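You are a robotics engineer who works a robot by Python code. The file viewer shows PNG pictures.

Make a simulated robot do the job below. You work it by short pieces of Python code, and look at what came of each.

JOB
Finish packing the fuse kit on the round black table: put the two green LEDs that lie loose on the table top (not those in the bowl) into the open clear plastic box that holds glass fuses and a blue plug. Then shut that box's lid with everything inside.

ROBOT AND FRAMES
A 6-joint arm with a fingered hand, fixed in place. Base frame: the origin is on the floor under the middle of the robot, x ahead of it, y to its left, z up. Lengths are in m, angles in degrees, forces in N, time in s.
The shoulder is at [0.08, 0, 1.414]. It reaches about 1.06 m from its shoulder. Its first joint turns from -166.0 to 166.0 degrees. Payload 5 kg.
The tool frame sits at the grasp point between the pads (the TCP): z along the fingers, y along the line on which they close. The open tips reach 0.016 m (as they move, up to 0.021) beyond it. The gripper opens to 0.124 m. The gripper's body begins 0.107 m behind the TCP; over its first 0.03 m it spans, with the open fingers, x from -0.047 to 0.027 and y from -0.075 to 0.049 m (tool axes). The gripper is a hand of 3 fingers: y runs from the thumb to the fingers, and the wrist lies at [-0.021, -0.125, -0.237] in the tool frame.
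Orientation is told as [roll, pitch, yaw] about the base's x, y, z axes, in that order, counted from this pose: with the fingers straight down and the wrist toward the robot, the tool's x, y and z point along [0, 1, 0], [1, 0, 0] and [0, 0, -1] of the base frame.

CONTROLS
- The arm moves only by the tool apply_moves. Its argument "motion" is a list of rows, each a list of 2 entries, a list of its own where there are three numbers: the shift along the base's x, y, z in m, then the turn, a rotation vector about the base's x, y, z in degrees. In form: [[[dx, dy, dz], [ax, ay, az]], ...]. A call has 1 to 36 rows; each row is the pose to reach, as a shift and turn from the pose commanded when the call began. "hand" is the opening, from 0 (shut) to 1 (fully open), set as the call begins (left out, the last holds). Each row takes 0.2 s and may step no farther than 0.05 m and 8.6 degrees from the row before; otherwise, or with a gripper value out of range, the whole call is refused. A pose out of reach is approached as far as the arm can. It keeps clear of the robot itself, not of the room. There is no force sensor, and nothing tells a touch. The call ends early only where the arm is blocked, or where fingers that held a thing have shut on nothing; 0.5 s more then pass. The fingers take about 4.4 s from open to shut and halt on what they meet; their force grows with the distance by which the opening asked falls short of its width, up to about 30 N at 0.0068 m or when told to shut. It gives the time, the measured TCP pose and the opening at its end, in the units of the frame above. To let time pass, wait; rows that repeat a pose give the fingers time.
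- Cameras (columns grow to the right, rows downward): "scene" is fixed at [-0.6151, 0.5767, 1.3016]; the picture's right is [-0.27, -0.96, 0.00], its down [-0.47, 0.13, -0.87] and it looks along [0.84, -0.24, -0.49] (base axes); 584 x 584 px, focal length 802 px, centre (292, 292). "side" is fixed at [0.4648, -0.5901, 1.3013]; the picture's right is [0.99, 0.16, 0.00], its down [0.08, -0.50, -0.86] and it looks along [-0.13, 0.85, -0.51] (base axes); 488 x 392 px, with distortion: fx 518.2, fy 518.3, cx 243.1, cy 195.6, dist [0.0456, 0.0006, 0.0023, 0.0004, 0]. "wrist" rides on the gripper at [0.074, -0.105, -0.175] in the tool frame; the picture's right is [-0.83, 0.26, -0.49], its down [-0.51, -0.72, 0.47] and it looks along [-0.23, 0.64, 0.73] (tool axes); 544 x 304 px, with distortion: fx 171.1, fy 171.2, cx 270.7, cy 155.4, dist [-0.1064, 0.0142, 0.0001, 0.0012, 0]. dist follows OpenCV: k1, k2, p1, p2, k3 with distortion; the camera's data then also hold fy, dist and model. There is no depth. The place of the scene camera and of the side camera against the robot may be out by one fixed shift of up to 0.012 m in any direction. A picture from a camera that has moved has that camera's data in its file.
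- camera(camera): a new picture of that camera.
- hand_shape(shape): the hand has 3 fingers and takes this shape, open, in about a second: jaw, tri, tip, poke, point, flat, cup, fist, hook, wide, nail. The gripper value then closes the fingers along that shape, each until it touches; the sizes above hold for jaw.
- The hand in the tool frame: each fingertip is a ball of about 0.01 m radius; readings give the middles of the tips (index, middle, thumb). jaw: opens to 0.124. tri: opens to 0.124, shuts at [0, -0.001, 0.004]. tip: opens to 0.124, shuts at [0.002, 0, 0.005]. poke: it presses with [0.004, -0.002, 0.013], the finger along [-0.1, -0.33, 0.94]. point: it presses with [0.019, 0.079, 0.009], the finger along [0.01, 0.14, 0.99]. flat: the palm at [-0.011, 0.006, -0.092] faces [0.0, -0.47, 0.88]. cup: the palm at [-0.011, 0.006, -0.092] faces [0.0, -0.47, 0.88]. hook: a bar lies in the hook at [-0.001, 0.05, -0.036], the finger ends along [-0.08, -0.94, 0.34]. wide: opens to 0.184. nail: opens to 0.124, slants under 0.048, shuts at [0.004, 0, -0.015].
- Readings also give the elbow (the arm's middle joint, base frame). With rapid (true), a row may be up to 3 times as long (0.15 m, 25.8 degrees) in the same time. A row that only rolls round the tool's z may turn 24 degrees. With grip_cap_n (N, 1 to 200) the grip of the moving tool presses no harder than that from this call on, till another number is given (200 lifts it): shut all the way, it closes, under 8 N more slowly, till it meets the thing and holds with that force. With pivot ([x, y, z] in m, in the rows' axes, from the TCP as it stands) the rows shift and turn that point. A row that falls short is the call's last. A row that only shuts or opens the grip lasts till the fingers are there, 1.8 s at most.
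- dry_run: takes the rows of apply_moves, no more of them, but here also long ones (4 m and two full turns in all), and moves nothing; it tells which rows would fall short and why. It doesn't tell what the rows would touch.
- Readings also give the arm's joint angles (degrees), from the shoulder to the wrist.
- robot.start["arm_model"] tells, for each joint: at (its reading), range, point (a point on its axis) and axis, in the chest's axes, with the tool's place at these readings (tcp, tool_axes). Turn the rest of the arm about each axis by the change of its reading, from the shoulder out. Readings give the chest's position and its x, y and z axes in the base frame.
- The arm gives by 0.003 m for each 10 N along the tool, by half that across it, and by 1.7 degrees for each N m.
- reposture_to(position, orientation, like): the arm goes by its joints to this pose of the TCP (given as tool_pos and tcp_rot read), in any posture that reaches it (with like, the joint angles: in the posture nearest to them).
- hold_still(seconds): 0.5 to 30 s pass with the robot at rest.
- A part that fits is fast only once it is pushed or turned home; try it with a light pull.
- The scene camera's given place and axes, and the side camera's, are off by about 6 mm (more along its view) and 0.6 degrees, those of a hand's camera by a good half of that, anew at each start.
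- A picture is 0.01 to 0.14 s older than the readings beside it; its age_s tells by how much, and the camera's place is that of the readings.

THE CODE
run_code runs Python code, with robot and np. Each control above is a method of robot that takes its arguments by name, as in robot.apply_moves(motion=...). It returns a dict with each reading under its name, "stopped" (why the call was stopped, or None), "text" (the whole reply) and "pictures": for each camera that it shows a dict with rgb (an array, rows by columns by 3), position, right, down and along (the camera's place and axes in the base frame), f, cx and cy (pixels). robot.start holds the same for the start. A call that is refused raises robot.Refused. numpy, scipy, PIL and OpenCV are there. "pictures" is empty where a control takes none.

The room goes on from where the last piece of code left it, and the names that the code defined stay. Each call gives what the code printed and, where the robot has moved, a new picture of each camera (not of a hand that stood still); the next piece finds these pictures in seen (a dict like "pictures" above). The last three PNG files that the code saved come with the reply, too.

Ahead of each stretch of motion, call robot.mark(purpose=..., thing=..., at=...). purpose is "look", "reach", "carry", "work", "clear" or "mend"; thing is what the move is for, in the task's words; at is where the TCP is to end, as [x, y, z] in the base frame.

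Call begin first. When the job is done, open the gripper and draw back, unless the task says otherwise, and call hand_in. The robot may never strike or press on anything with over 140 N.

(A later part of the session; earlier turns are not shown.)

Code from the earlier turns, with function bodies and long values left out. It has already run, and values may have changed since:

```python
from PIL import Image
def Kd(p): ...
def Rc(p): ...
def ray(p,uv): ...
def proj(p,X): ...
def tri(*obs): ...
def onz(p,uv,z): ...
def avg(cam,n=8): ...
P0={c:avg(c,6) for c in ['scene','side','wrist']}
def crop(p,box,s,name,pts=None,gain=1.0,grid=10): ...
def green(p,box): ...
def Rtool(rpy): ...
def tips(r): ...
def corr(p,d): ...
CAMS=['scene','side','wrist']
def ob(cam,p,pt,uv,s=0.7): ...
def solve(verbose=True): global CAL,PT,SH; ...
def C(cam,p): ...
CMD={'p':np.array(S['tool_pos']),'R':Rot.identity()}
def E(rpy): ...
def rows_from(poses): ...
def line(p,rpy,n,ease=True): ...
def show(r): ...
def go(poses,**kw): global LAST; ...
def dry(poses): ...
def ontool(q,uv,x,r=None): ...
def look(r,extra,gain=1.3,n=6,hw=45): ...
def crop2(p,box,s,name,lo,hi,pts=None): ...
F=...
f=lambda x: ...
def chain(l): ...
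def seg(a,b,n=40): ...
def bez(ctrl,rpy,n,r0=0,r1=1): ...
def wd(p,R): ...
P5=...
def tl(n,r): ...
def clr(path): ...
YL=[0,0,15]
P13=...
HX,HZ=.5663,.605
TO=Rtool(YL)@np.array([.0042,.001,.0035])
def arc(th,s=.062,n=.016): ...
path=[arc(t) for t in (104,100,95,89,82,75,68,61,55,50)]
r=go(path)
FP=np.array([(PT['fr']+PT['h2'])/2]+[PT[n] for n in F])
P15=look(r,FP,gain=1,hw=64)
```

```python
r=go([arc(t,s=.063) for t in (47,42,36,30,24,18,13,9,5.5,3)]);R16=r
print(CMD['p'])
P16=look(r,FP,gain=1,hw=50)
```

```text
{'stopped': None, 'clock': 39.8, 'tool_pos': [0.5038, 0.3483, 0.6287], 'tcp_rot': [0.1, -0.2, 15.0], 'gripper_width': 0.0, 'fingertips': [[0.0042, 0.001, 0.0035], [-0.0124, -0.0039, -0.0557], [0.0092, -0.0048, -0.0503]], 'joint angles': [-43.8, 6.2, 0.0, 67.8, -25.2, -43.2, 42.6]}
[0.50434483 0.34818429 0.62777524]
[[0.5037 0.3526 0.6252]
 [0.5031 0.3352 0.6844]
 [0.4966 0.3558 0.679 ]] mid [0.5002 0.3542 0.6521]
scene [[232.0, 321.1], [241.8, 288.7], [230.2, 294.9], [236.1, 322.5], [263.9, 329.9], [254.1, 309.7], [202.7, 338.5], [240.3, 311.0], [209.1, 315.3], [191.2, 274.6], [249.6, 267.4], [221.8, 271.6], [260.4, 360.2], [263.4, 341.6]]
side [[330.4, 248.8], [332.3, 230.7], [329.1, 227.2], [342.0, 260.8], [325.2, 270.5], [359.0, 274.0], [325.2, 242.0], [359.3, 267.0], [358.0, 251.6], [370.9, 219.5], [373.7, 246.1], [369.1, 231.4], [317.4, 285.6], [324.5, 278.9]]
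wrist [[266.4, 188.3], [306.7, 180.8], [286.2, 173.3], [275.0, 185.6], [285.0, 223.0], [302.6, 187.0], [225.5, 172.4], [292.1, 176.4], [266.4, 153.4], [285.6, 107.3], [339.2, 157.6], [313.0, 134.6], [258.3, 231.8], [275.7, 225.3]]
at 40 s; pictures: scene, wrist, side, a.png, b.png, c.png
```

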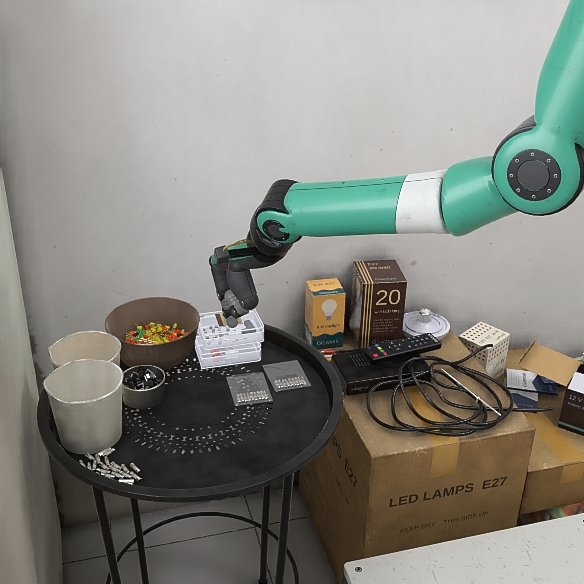

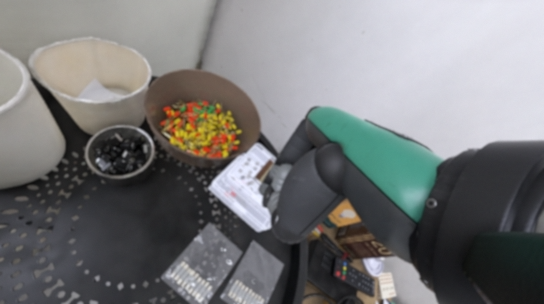

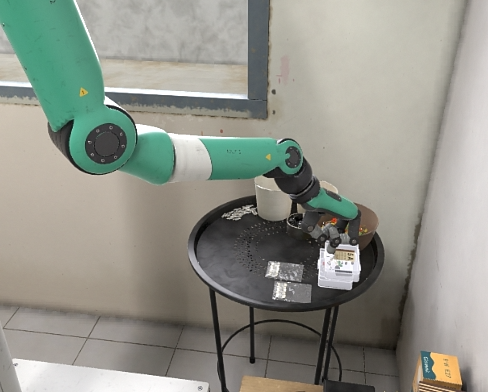

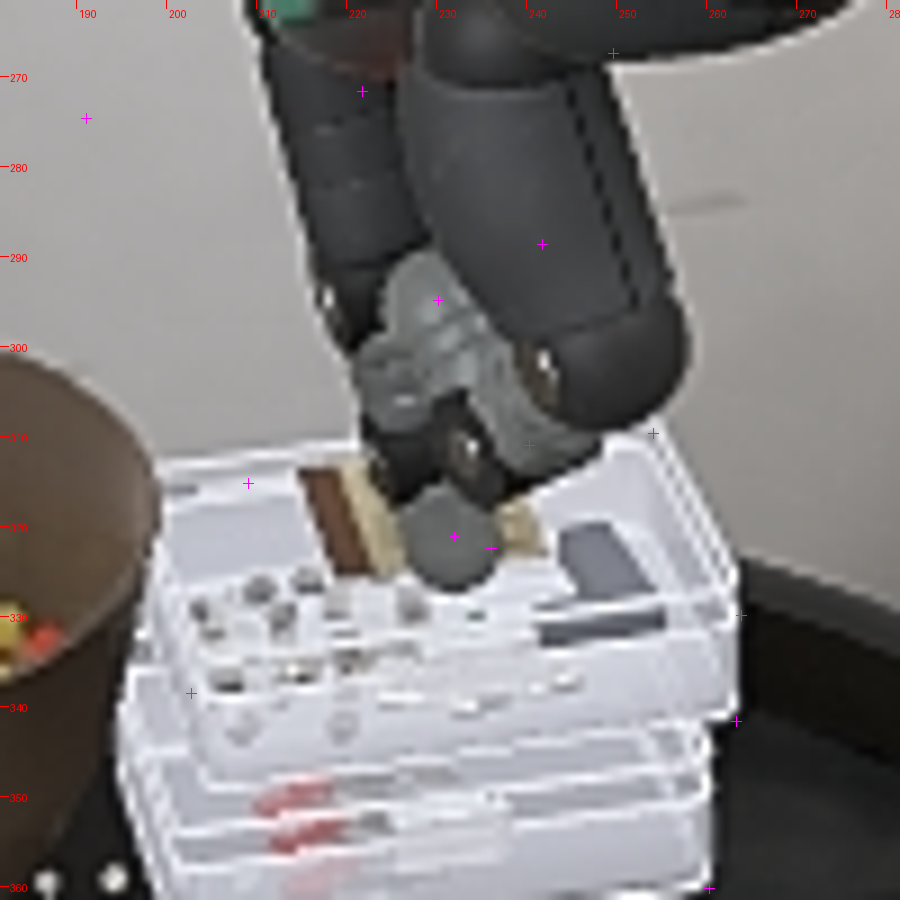

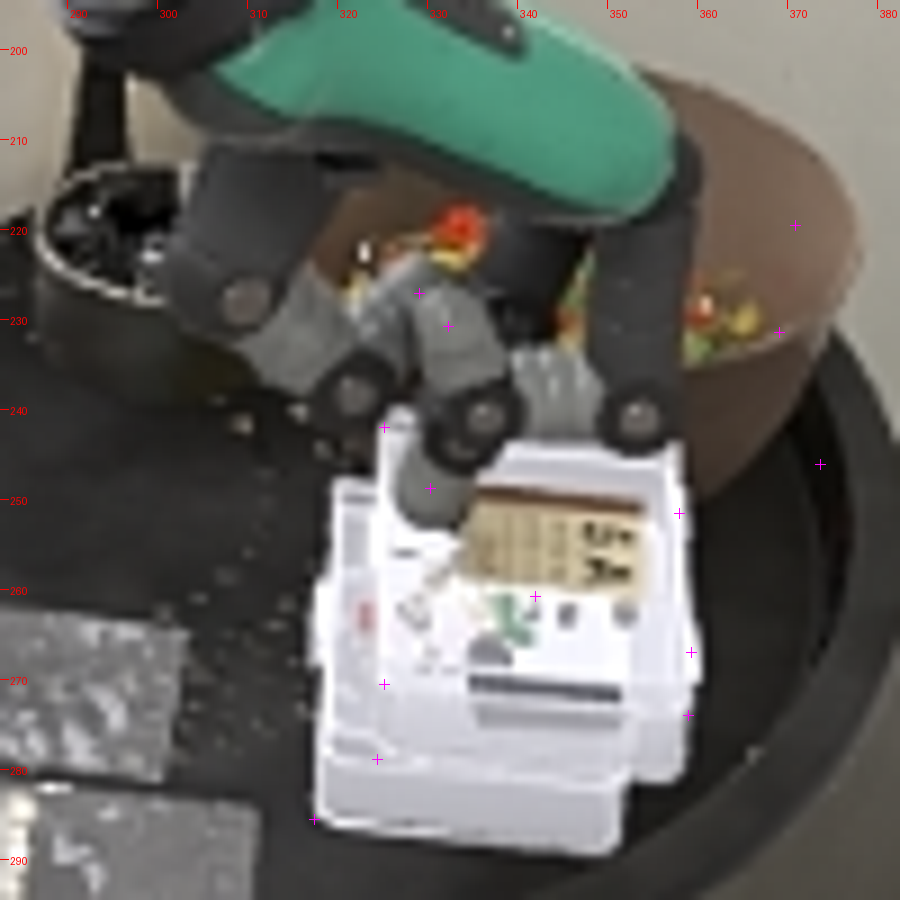

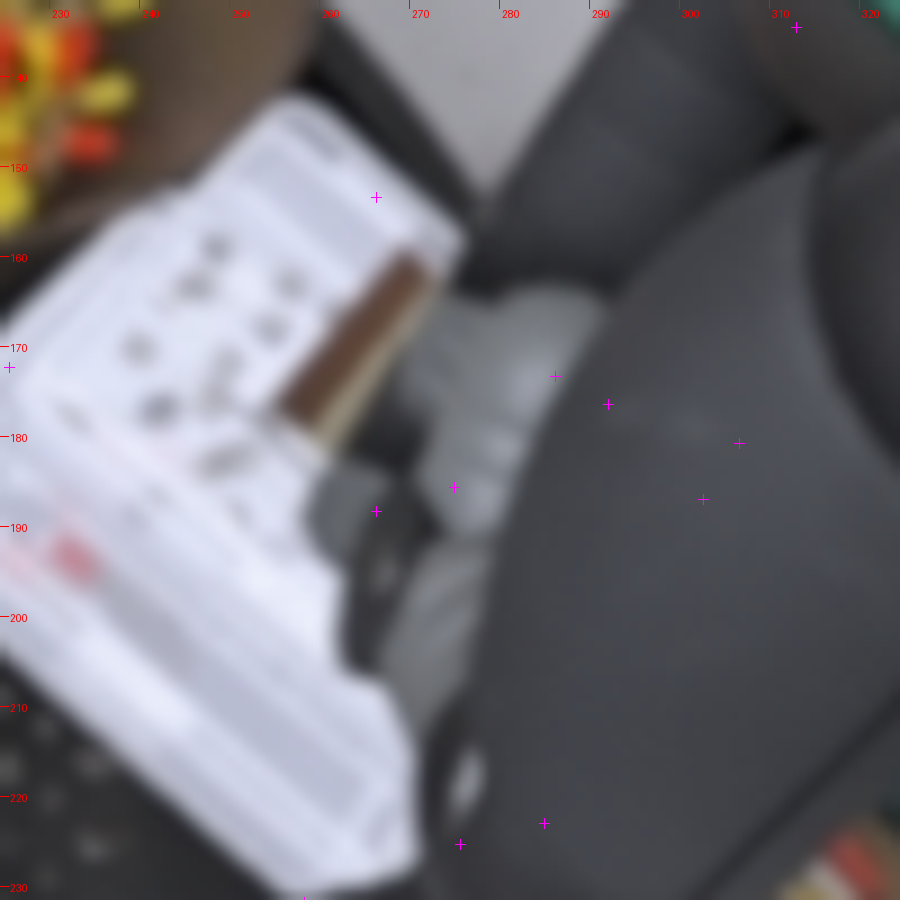

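```python
r=go(line([CMD['p'][0]-.0003,CMD['p'][1],.6205],YL,5));R17=r
P17=look(r,FP,gain=1,hw=50)
def pair(ps,cam,box,s,name,lo=120,hi=255):
    ims=[]
    for P in ps:
        crop2(P[cam],box,s,'/tmp/t.png',lo,hi);ims.append(np.array(Image.open('/tmp/t.png')))
    Image.fromarray(np.vstack(ims)).save(name)
pair([P16,P17],'scene',(190,305,270,370),10,'a.png')
pair([P16,P17],'side',(310,236,370,292),11,'b.png',150)
```

```text
{'stopped': None, 'clock': 41.3, 'tool_pos': [0.5068, 0.3487, 0.627], 'tcp_rot': [0.1, -0.7, 15.0], 'gripper_width': 0.0, 'fingertips': [[0.0046, -0.0011, 0.0027], [-0.0124, -0.0039, -0.0557], [0.0085, -0.0048, -0.0504]], 'joint angles': [-43.6, 6.5, 0.0, 67.1, -25.4, -42.4, 42.9]}
[[0.5046 0.3529 0.6243]
 [0.5056 0.3354 0.6826]
 [0.4994 0.3554 0.6774]] mid [0.502  0.3541 0.6508]
scene [[231.7, 321.3], [241.3, 288.9], [230.1, 295.0], [236.1, 322.5], [263.9, 329.9], [254.1, 309.7], [202.7, 338.5], [240.3, 311.0], [209.1, 315.3], [191.2, 274.6], [249.6, 267.4], [221.8, 271.6], [260.4, 360.2], [263.4, 341.6]]
side [[330.7, 249.1], [333.4, 231.5], [330.4, 228.0], [342.0, 260.8], [325.2, 270.5], [359.0, 274.0], [325.2, 242.0], [359.3, 267.0], [358.0, 251.6], [370.9, 219.5], [373.7, 246.1], [369.1, 231.4], [317.4, 285.6], [324.5, 278.9]]
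wrist [[266.4, 189.3], [307.0, 180.7], [287.2, 173.6], [275.1, 186.8], [285.5, 224.7], [303.0, 188.0], [225.1, 173.7], [292.3, 177.5], [266.3, 154.3], [285.6, 107.7], [339.9, 158.2], [313.3, 135.2], [258.5, 233.6], [276.1, 227.0]]
at 41 s; pictures: scene, wrist, side, a.png, t.png, b.png
```

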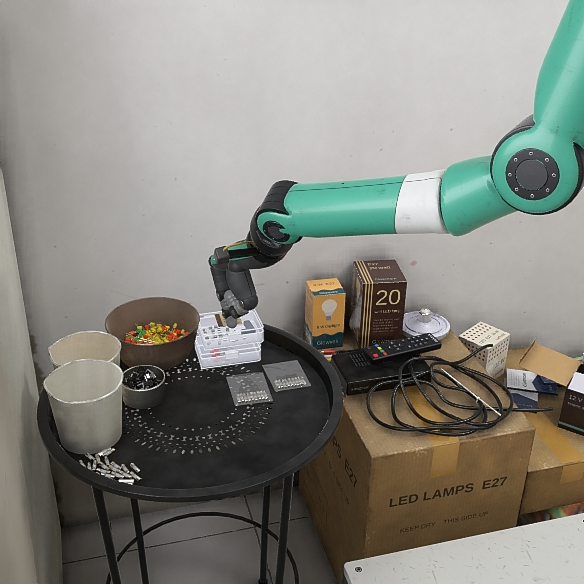

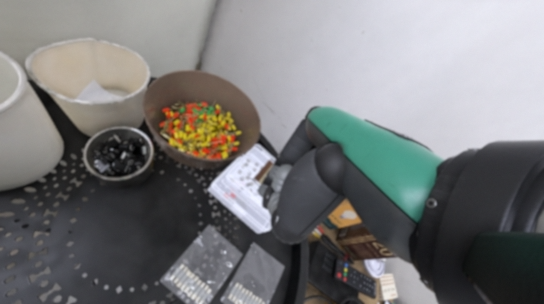

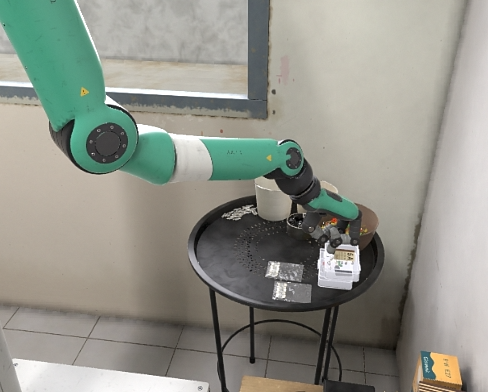

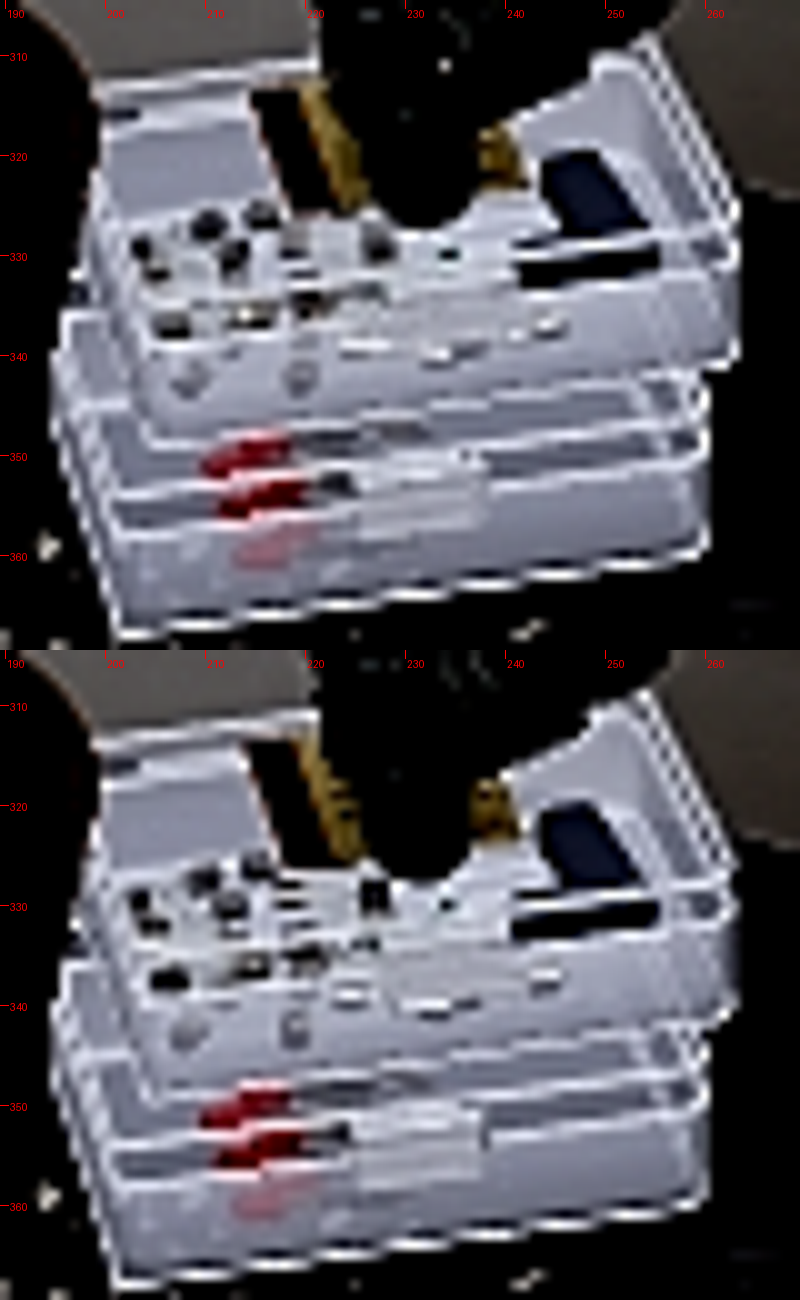

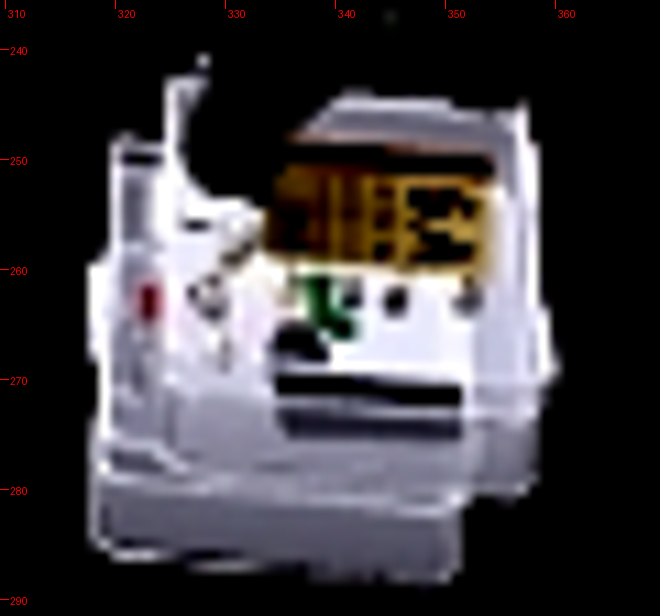

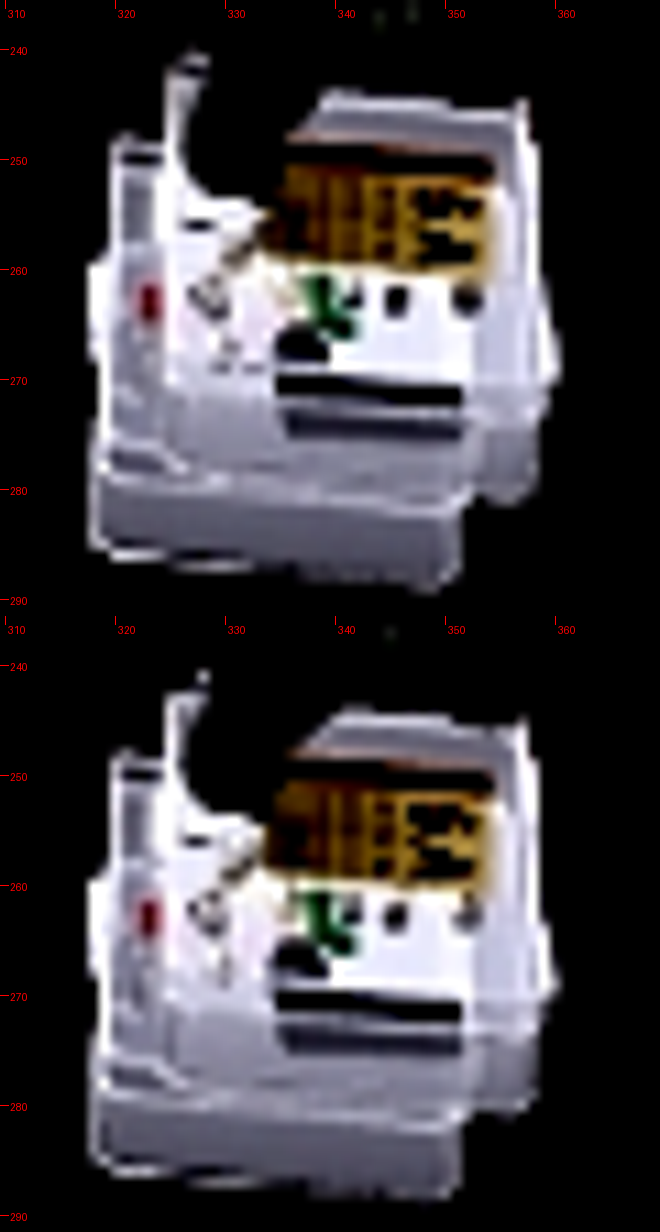

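```python
import matplotlib; matplotlib.use('Agg')
```

```text
Traceback (most recent call last):
  File "code35", line 2, in <module>
    import matplotlib; matplotlib.use('Agg')
    ^^^^^^^^^^^^^^^^^
ModuleNotFoundError: No module named 'matplotlib'
at 41 s; pictures: none, as the robot has not moved
```

```python
def prof(p,u0,u1,v0,v1,slope,uc,bw=.3):
    g=p['rgb'].astype(float).mean(2);vv,uu=np.mgrid[v0-6:v1+6,u0:u1+1]
    t=(vv-slope*(uu-uc)).ravel();I=g[vv,uu].ravel()
    ts=np.arange(v0,v1,.1);W=np.exp(-.5*((ts[:,None]-t)/bw)**2);y=W@I/W.sum(1)
    from scipy.signal import find_peaks
    k,_=find_peaks(y,prominence=3);return [(round(ts[i],1),int(y[i])) for i in k]
for nm,P in (('open',P13),('before',P16),('pressed',P17)):
    print(nm)
    print(' scene R',[(float(a),b) for a,b in prof(P['scene'],243,258,324,364,-.128,250)])
    print(' scene L',[(float(a),b) for a,b in prof(P['scene'],204,222,328,370,-.128,212)])
    print(' scene tab',[(float(a),b) for a,b in prof(P['scene'],229,237,328,368,-.128,233)])
    for u in (330,342,354): print(' side',u,[(float(a),b) for a,b in prof(P['side'],u-4,u+4,265,290,.085,u)])
ims=[]
for P in (P13,P16,P17):
    crop2(P['scene'],(215,305,268,365),9,'/tmp/t.png',170,245);ims.append(np.array(Image.open('/tmp/t.png')))
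Image.fromarray(np.hstack(ims)).save('a.png')
ims=[]
for P in (P16,P17):
    crop2(P['wrist'],(203,138,283,240),9,'/tmp/t.png',160,245);ims.append(np.array(Image.open('/tmp/t.png')))
Image.fromarray(np.hstack(ims)).save('b.png')
```

```text
open
 scene R [(325.3, 134), (326.4, 139), (328.9, 99), (329.8, 105), (333.1, 240), (338.3, 207), (342.7, 218), (345.3, 190), (347.4, 233), (349.6, 176), (351.8, 230), (361.2, 230)]
 scene L [(328.5, 190), (329.5, 203), (333.3, 207), (336.2, 207), (338.4, 238), (343.2, 201), (344.5, 202), (348.2, 223), (352.6, 235), (357.0, 235), (362.3, 188), (366.5, 225), (369.2, 53)]
 scene tab [(329.3, 220), (330.5, 191), (335.5, 232), (338.6, 226), (339.9, 199), (341.9, 205), (345.2, 219), (349.7, 229), (351.6, 237), (354.1, 211), (356.9, 214), (363.6, 232), (366.5, 62)]
 side 330 [(265.8, 239), (270.1, 247), (278.9, 218), (287.1, 188)]
 side 342 [(265.8, 199), (266.8, 224), (267.8, 223), (268.8, 225), (272.8, 204), (276.8, 208), (281.0, 220)]
 side 354 [(265.3, 240), (266.3, 239), (267.3, 238), (268.3, 239), (269.4, 240), (271.8, 204), (273.0, 226), (276.1, 206), (277.2, 208), (278.3, 204), (281.1, 177), (282.3, 105), (283.3, 85), (284.3, 88), (285.4, 88), (286.4, 87), (287.4, 90), (288.4, 92), (289.3, 72)]
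before
 scene R [(325.3, 170), (328.9, 236), (330.9, 124), (333.2, 236), (338.5, 206), (342.9, 223), (347.5, 232), (349.6, 176), (351.8, 231), (361.3, 228)]
 scene L [(328.4, 198), (329.6, 200), (332.5, 208), (334.0, 232), (335.8, 183), (338.5, 235), (341.1, 209), (343.2, 202), (344.5, 202), (345.8, 202), (348.3, 224), (352.7, 236), (357.0, 235), (363.1, 188), (366.6, 225), (369.2, 54)]
 scene tab [(329.0, 218), (331.2, 228), (333.0, 229), (335.5, 212), (338.5, 218), (339.9, 209), (341.9, 206), (345.4, 220), (347.1, 179), (349.9, 229), (351.7, 233), (354.1, 211), (357.0, 214), (359.4, 185), (363.7, 232), (366.5, 62)]
 side 330 [(265.8, 244), (267.4, 239), (270.6, 238), (278.8, 217), (287.0, 189)]
 side 342 [(265.8, 218), (266.8, 235), (267.8, 234), (269.0, 246), (272.7, 203), (276.7, 208), (281.1, 218)]
 side 354 [(266.3, 241), (269.4, 244), (271.7, 207), (273.1, 224), (276.1, 205), (277.3, 208), (280.0, 200), (281.1, 179), (282.3, 104), (283.3, 85), (284.3, 87), (285.4, 86), (286.4, 86), (287.4, 89), (288.4, 88), (289.4, 67)]
pressed
 scene R [(326.4, 169), (329.2, 240), (331.8, 121), (333.5, 235), (336.2, 215), (338.9, 205), (343.1, 220), (345.3, 189), (347.6, 233), (351.9, 229), (361.3, 221)]
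 scene L [(328.2, 197), (329.6, 209), (332.2, 210), (334.4, 232), (336.7, 175), (338.9, 233), (340.7, 210), (343.1, 203), (344.3, 201), (345.7, 201), (348.5, 224), (352.8, 237), (357.1, 236), (363.2, 188), (366.6, 219), (369.2, 54)]
 scene tab [(328.9, 227), (331.5, 227), (333.4, 230), (336.0, 211), (339.8, 224), (341.8, 204), (345.6, 223), (349.9, 226), (351.7, 234), (354.3, 212), (357.1, 214), (363.7, 226), (366.5, 62)]
 side 330 [(266.0, 243), (267.3, 238), (270.5, 237), (278.7, 214), (280.1, 214), (286.9, 182)]
 side 342 [(265.8, 219), (266.9, 237), (267.8, 236), (269.0, 246), (272.6, 202), (276.4, 208), (281.0, 217)]
 side 354 [(269.4, 245), (271.8, 208), (273.0, 228), (274.9, 200), (276.2, 205), (277.2, 205), (278.3, 202), (280.0, 200), (281.2, 162), (282.3, 96), (283.3, 85), (284.3, 84), (285.4, 83), (286.4, 85), (287.4, 87), (288.4, 80), (289.4, 61)]
at 41 s; pictures: a.png, t.png, b.png
```

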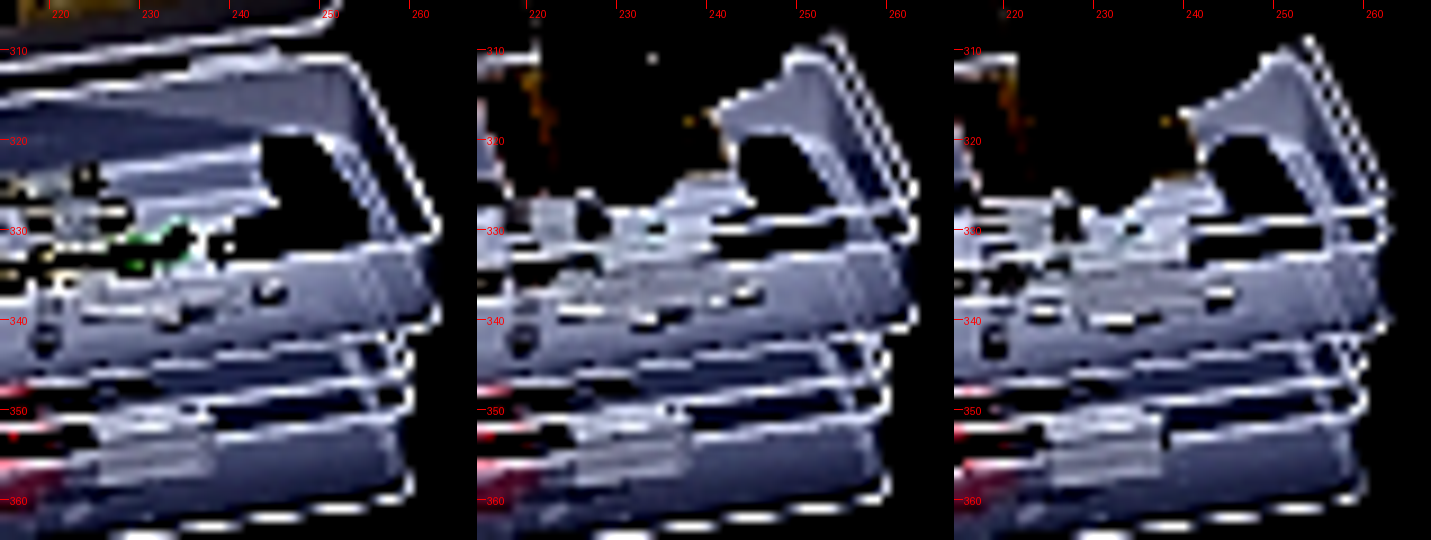

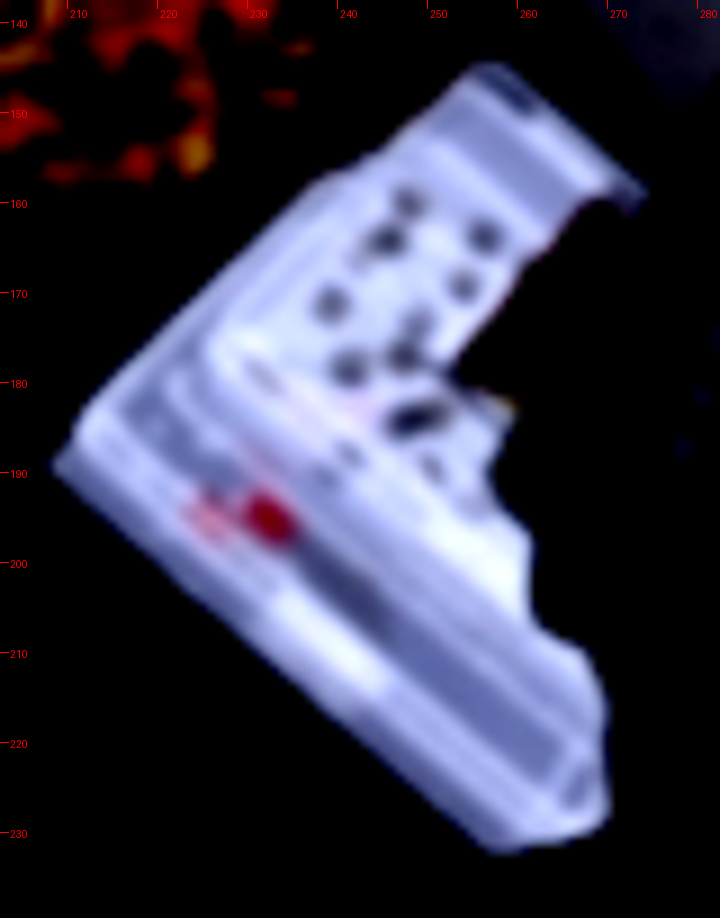

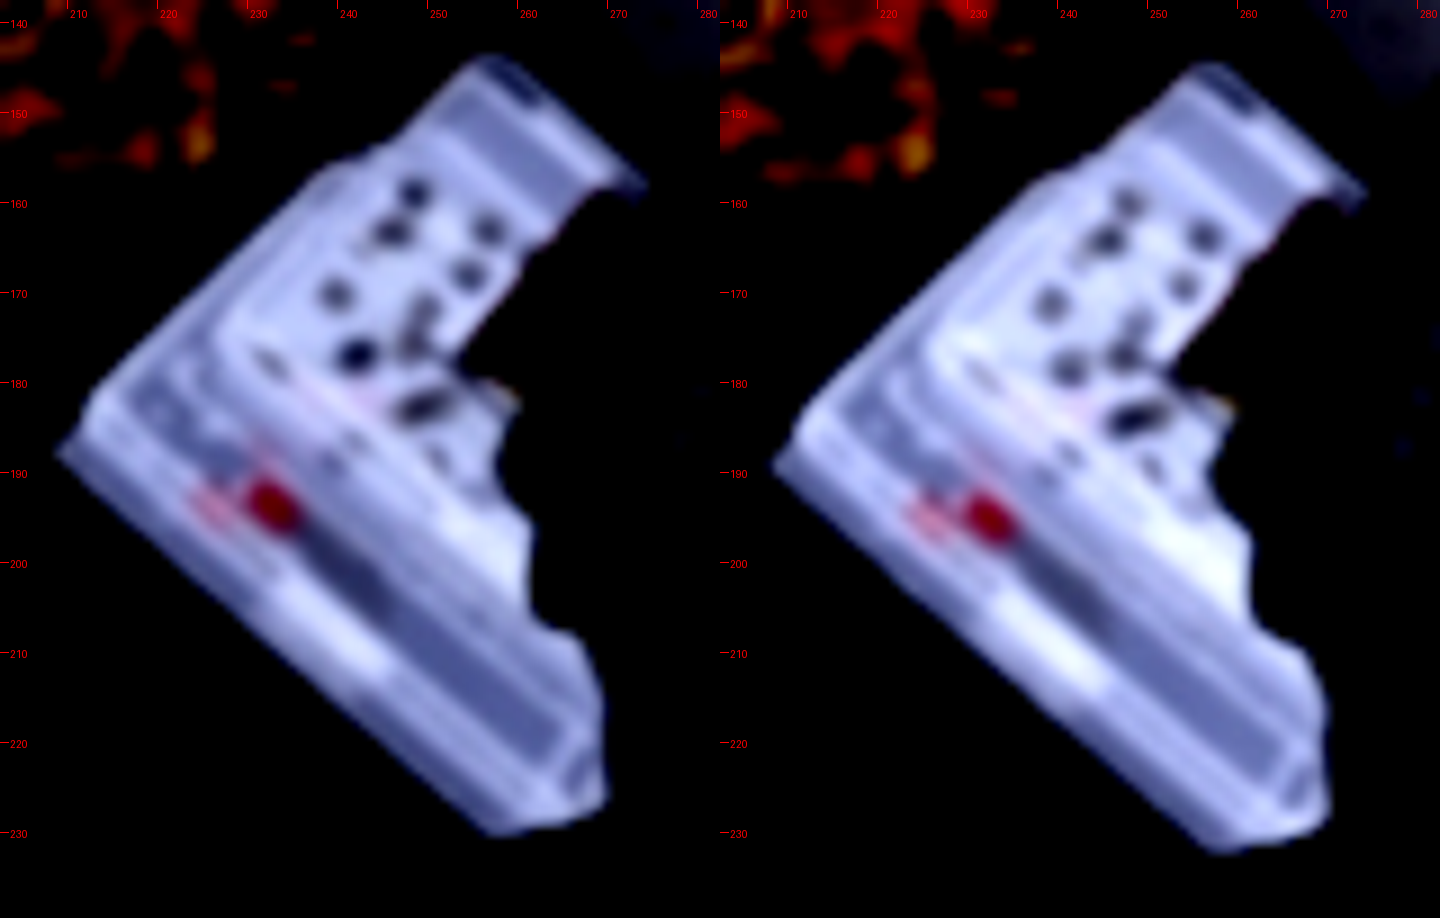

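```python
end=[.37,.34,.77]
robot.mark(purpose='clear',thing="the box's lid",at=end)
p0=CMD['p'].copy()
r=go(bez([p0+[0,0,.06],p0+[-.02,0,.13],end],YL,12))
r=robot.hand_shape(shape='jaw');show(r)
P18={c:avg(c,6) for c in CAMS}
P=P18
print(' scene R',[(float(a),b) for a,b in prof(P['scene'],243,258,324,364,-.128,250)])
print(' scene L',[(float(a),b) for a,b in prof(P['scene'],204,222,328,370,-.128,212)])
for u in (330,342,354): print(' side',u,[(float(a),b) for a,b in prof(P['side'],u-4,u+4,265,283,.085,u)])
crop(P['scene'],(185,295,275,375),10,'a.png')
ims=[]
for Q in (P0,P18):
    crop(Q['side'],(180,165,395,320),4,'b.png');ims.append(np.array(Image.open('b.png')))
Image.fromarray(np.vstack(ims)).save('b.png')
crop(P['side'],(305,230,375,295),13,'c.png')
```

```text
{'stopped': None, 'clock': 44.3, 'tool_pos': [0.3705, 0.3386, 0.7698], 'tcp_rot': [-0.2, -0.2, 15.0], 'gripper_width': 0.0, 'fingertips': [[0.0042, 0.0005, 0.0041], [-0.0124, -0.0039, -0.0557], [0.0085, -0.0048, -0.0504]], 'joint angles': [-58.6, -10.3, 0.0, 107.7, -26.3, -70.7, 46.4]}
{'stopped': None, 'clock': 45.2, 'tool_pos': [0.3705, 0.3387, 0.7696], 'tcp_rot': [-0.2, -0.1, 15.0], 'gripper_width': 0.1155, 'fingertips': [[0.0096, 0.0694, 0.0043], [-0.0141, 0.0629, 0.0049], [-0.0002, -0.0688, 0.0027]], 'joint angles': [-58.6, -10.2, 0.0, 107.7, -26.2, -70.7, 46.4]}
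 scene R [(326.3, 169), (328.9, 237), (330.8, 130), (333.3, 236), (336.2, 214), (338.4, 206), (343.0, 221), (345.2, 190), (347.5, 233), (349.6, 177), (351.8, 232), (361.3, 229)]
 scene L [(328.2, 201), (330.3, 208), (332.3, 212), (334.0, 236), (336.5, 198), (338.5, 234), (340.8, 210), (343.0, 207), (344.4, 202), (345.6, 201), (348.2, 228), (352.7, 235), (357.0, 236), (363.2, 188), (366.6, 225), (369.2, 56)]
 side 330 [(267.3, 237), (270.3, 237), (278.2, 214), (280.1, 214)]
 side 342 [(265.7, 220), (266.9, 236), (267.9, 239), (268.9, 244), (272.3, 201), (276.2, 211), (279.2, 209), (281.0, 217)]
 side 354 [(269.4, 244), (271.8, 210), (273.0, 230), (275.0, 200), (276.2, 207), (277.2, 205), (278.2, 202), (280.0, 202), (281.2, 152), (282.3, 94)]
at 52 s; pictures: scene, wrist, side, a.png, b.png, c.png
```

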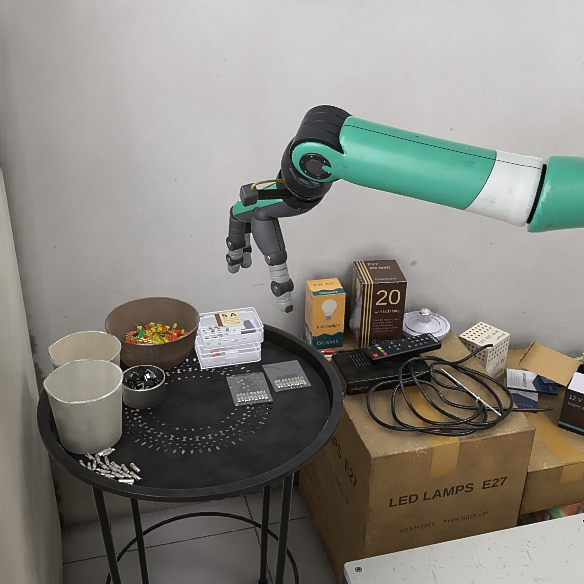

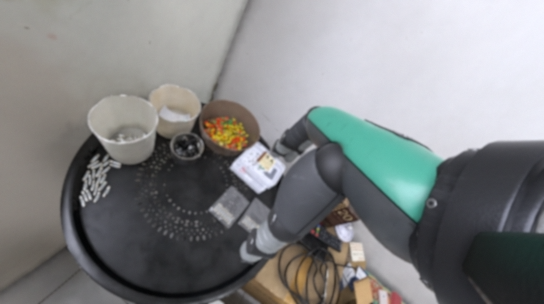

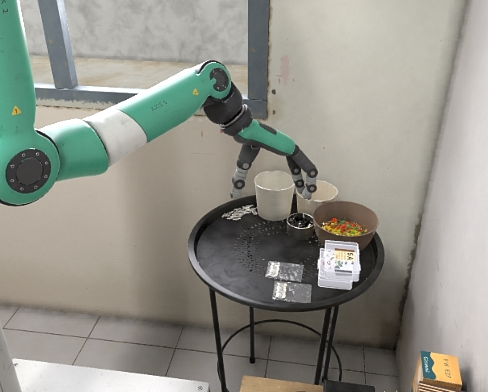

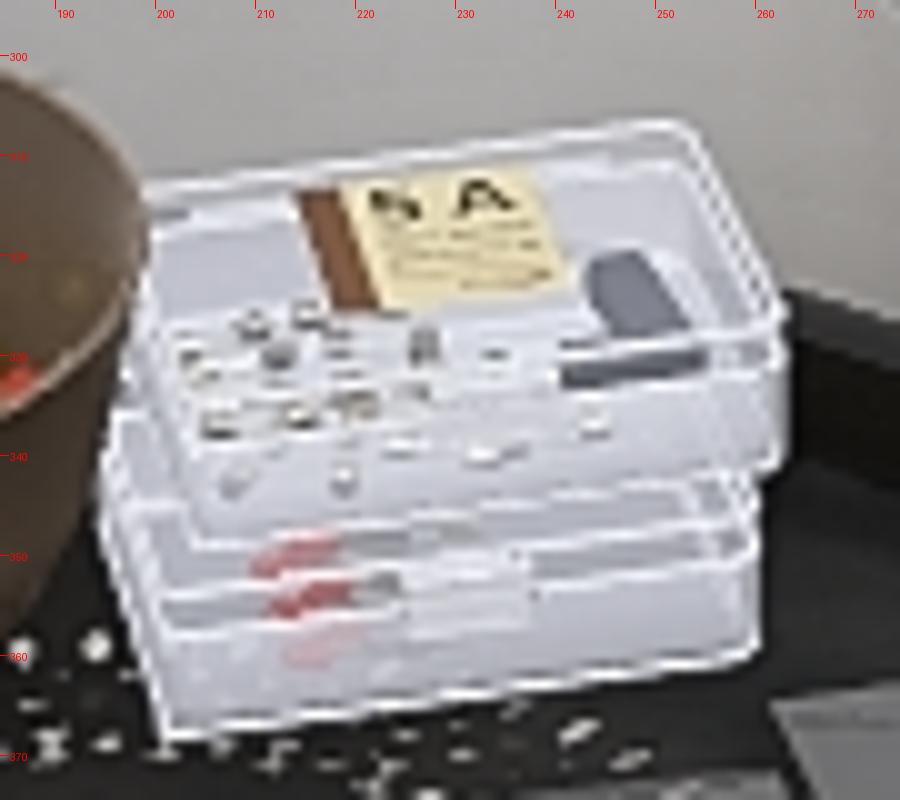

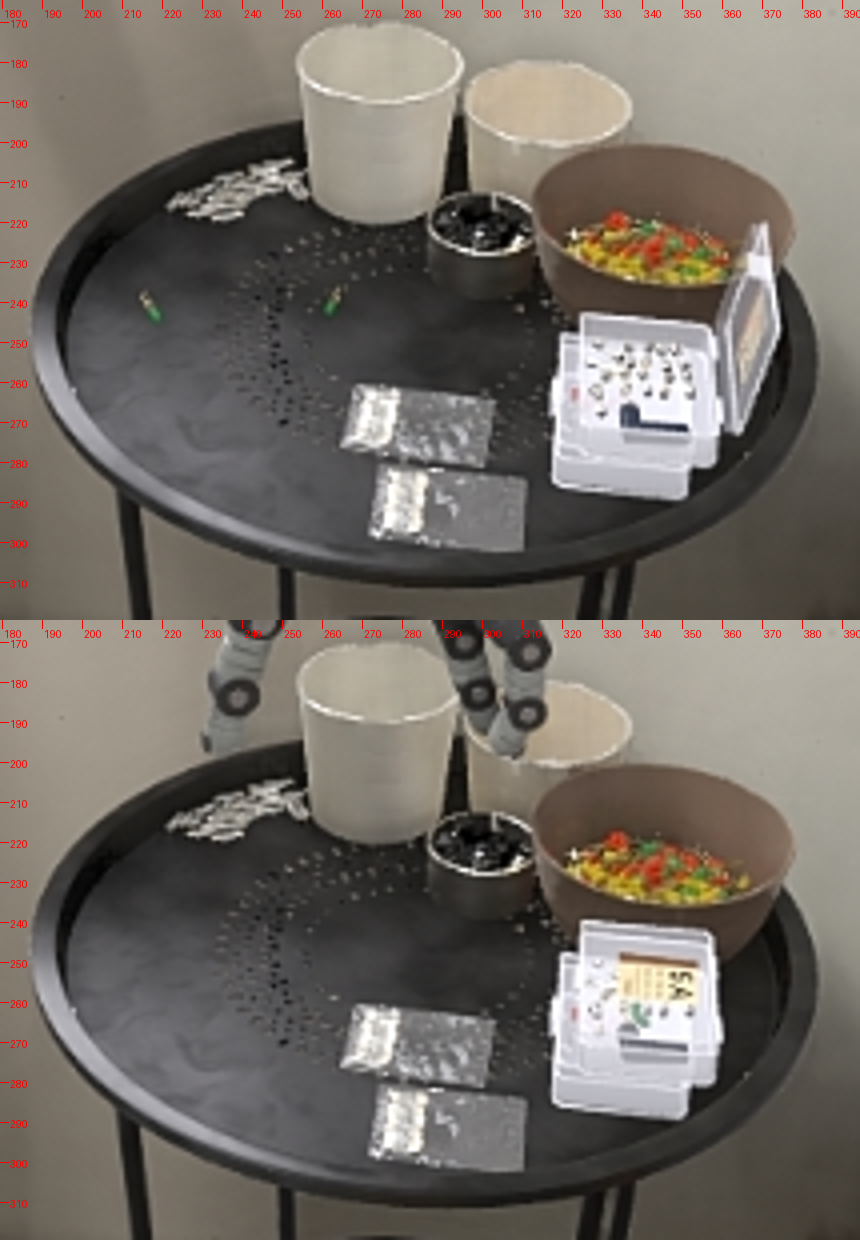

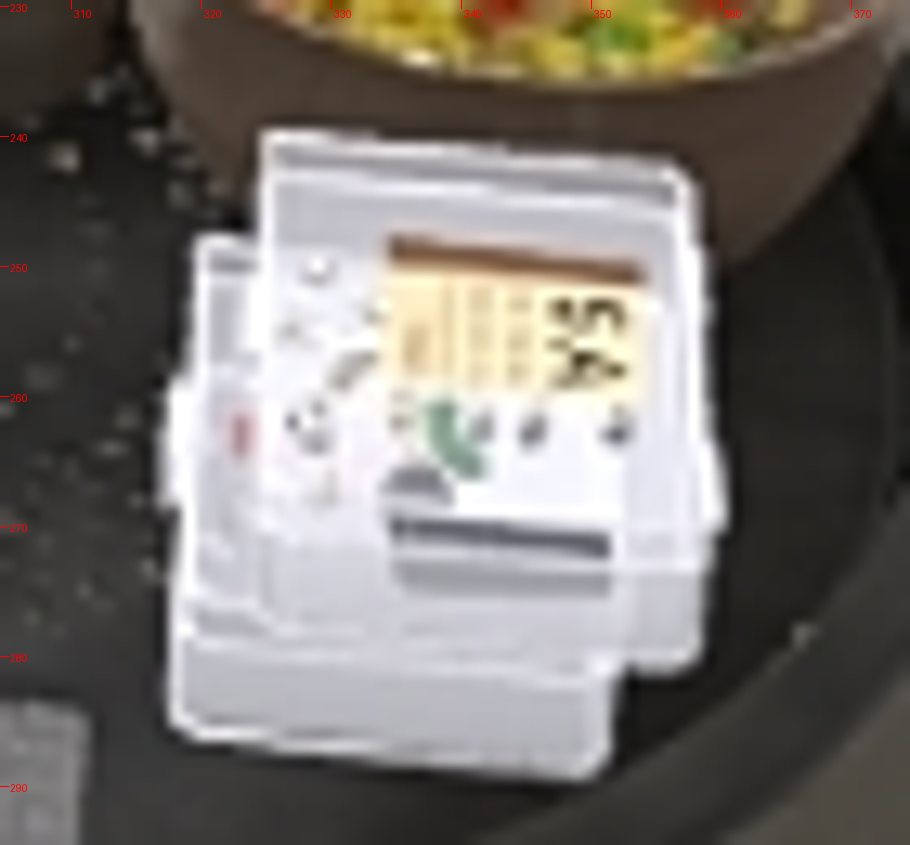

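Request:
hand_in()

```text
Handed in.
```

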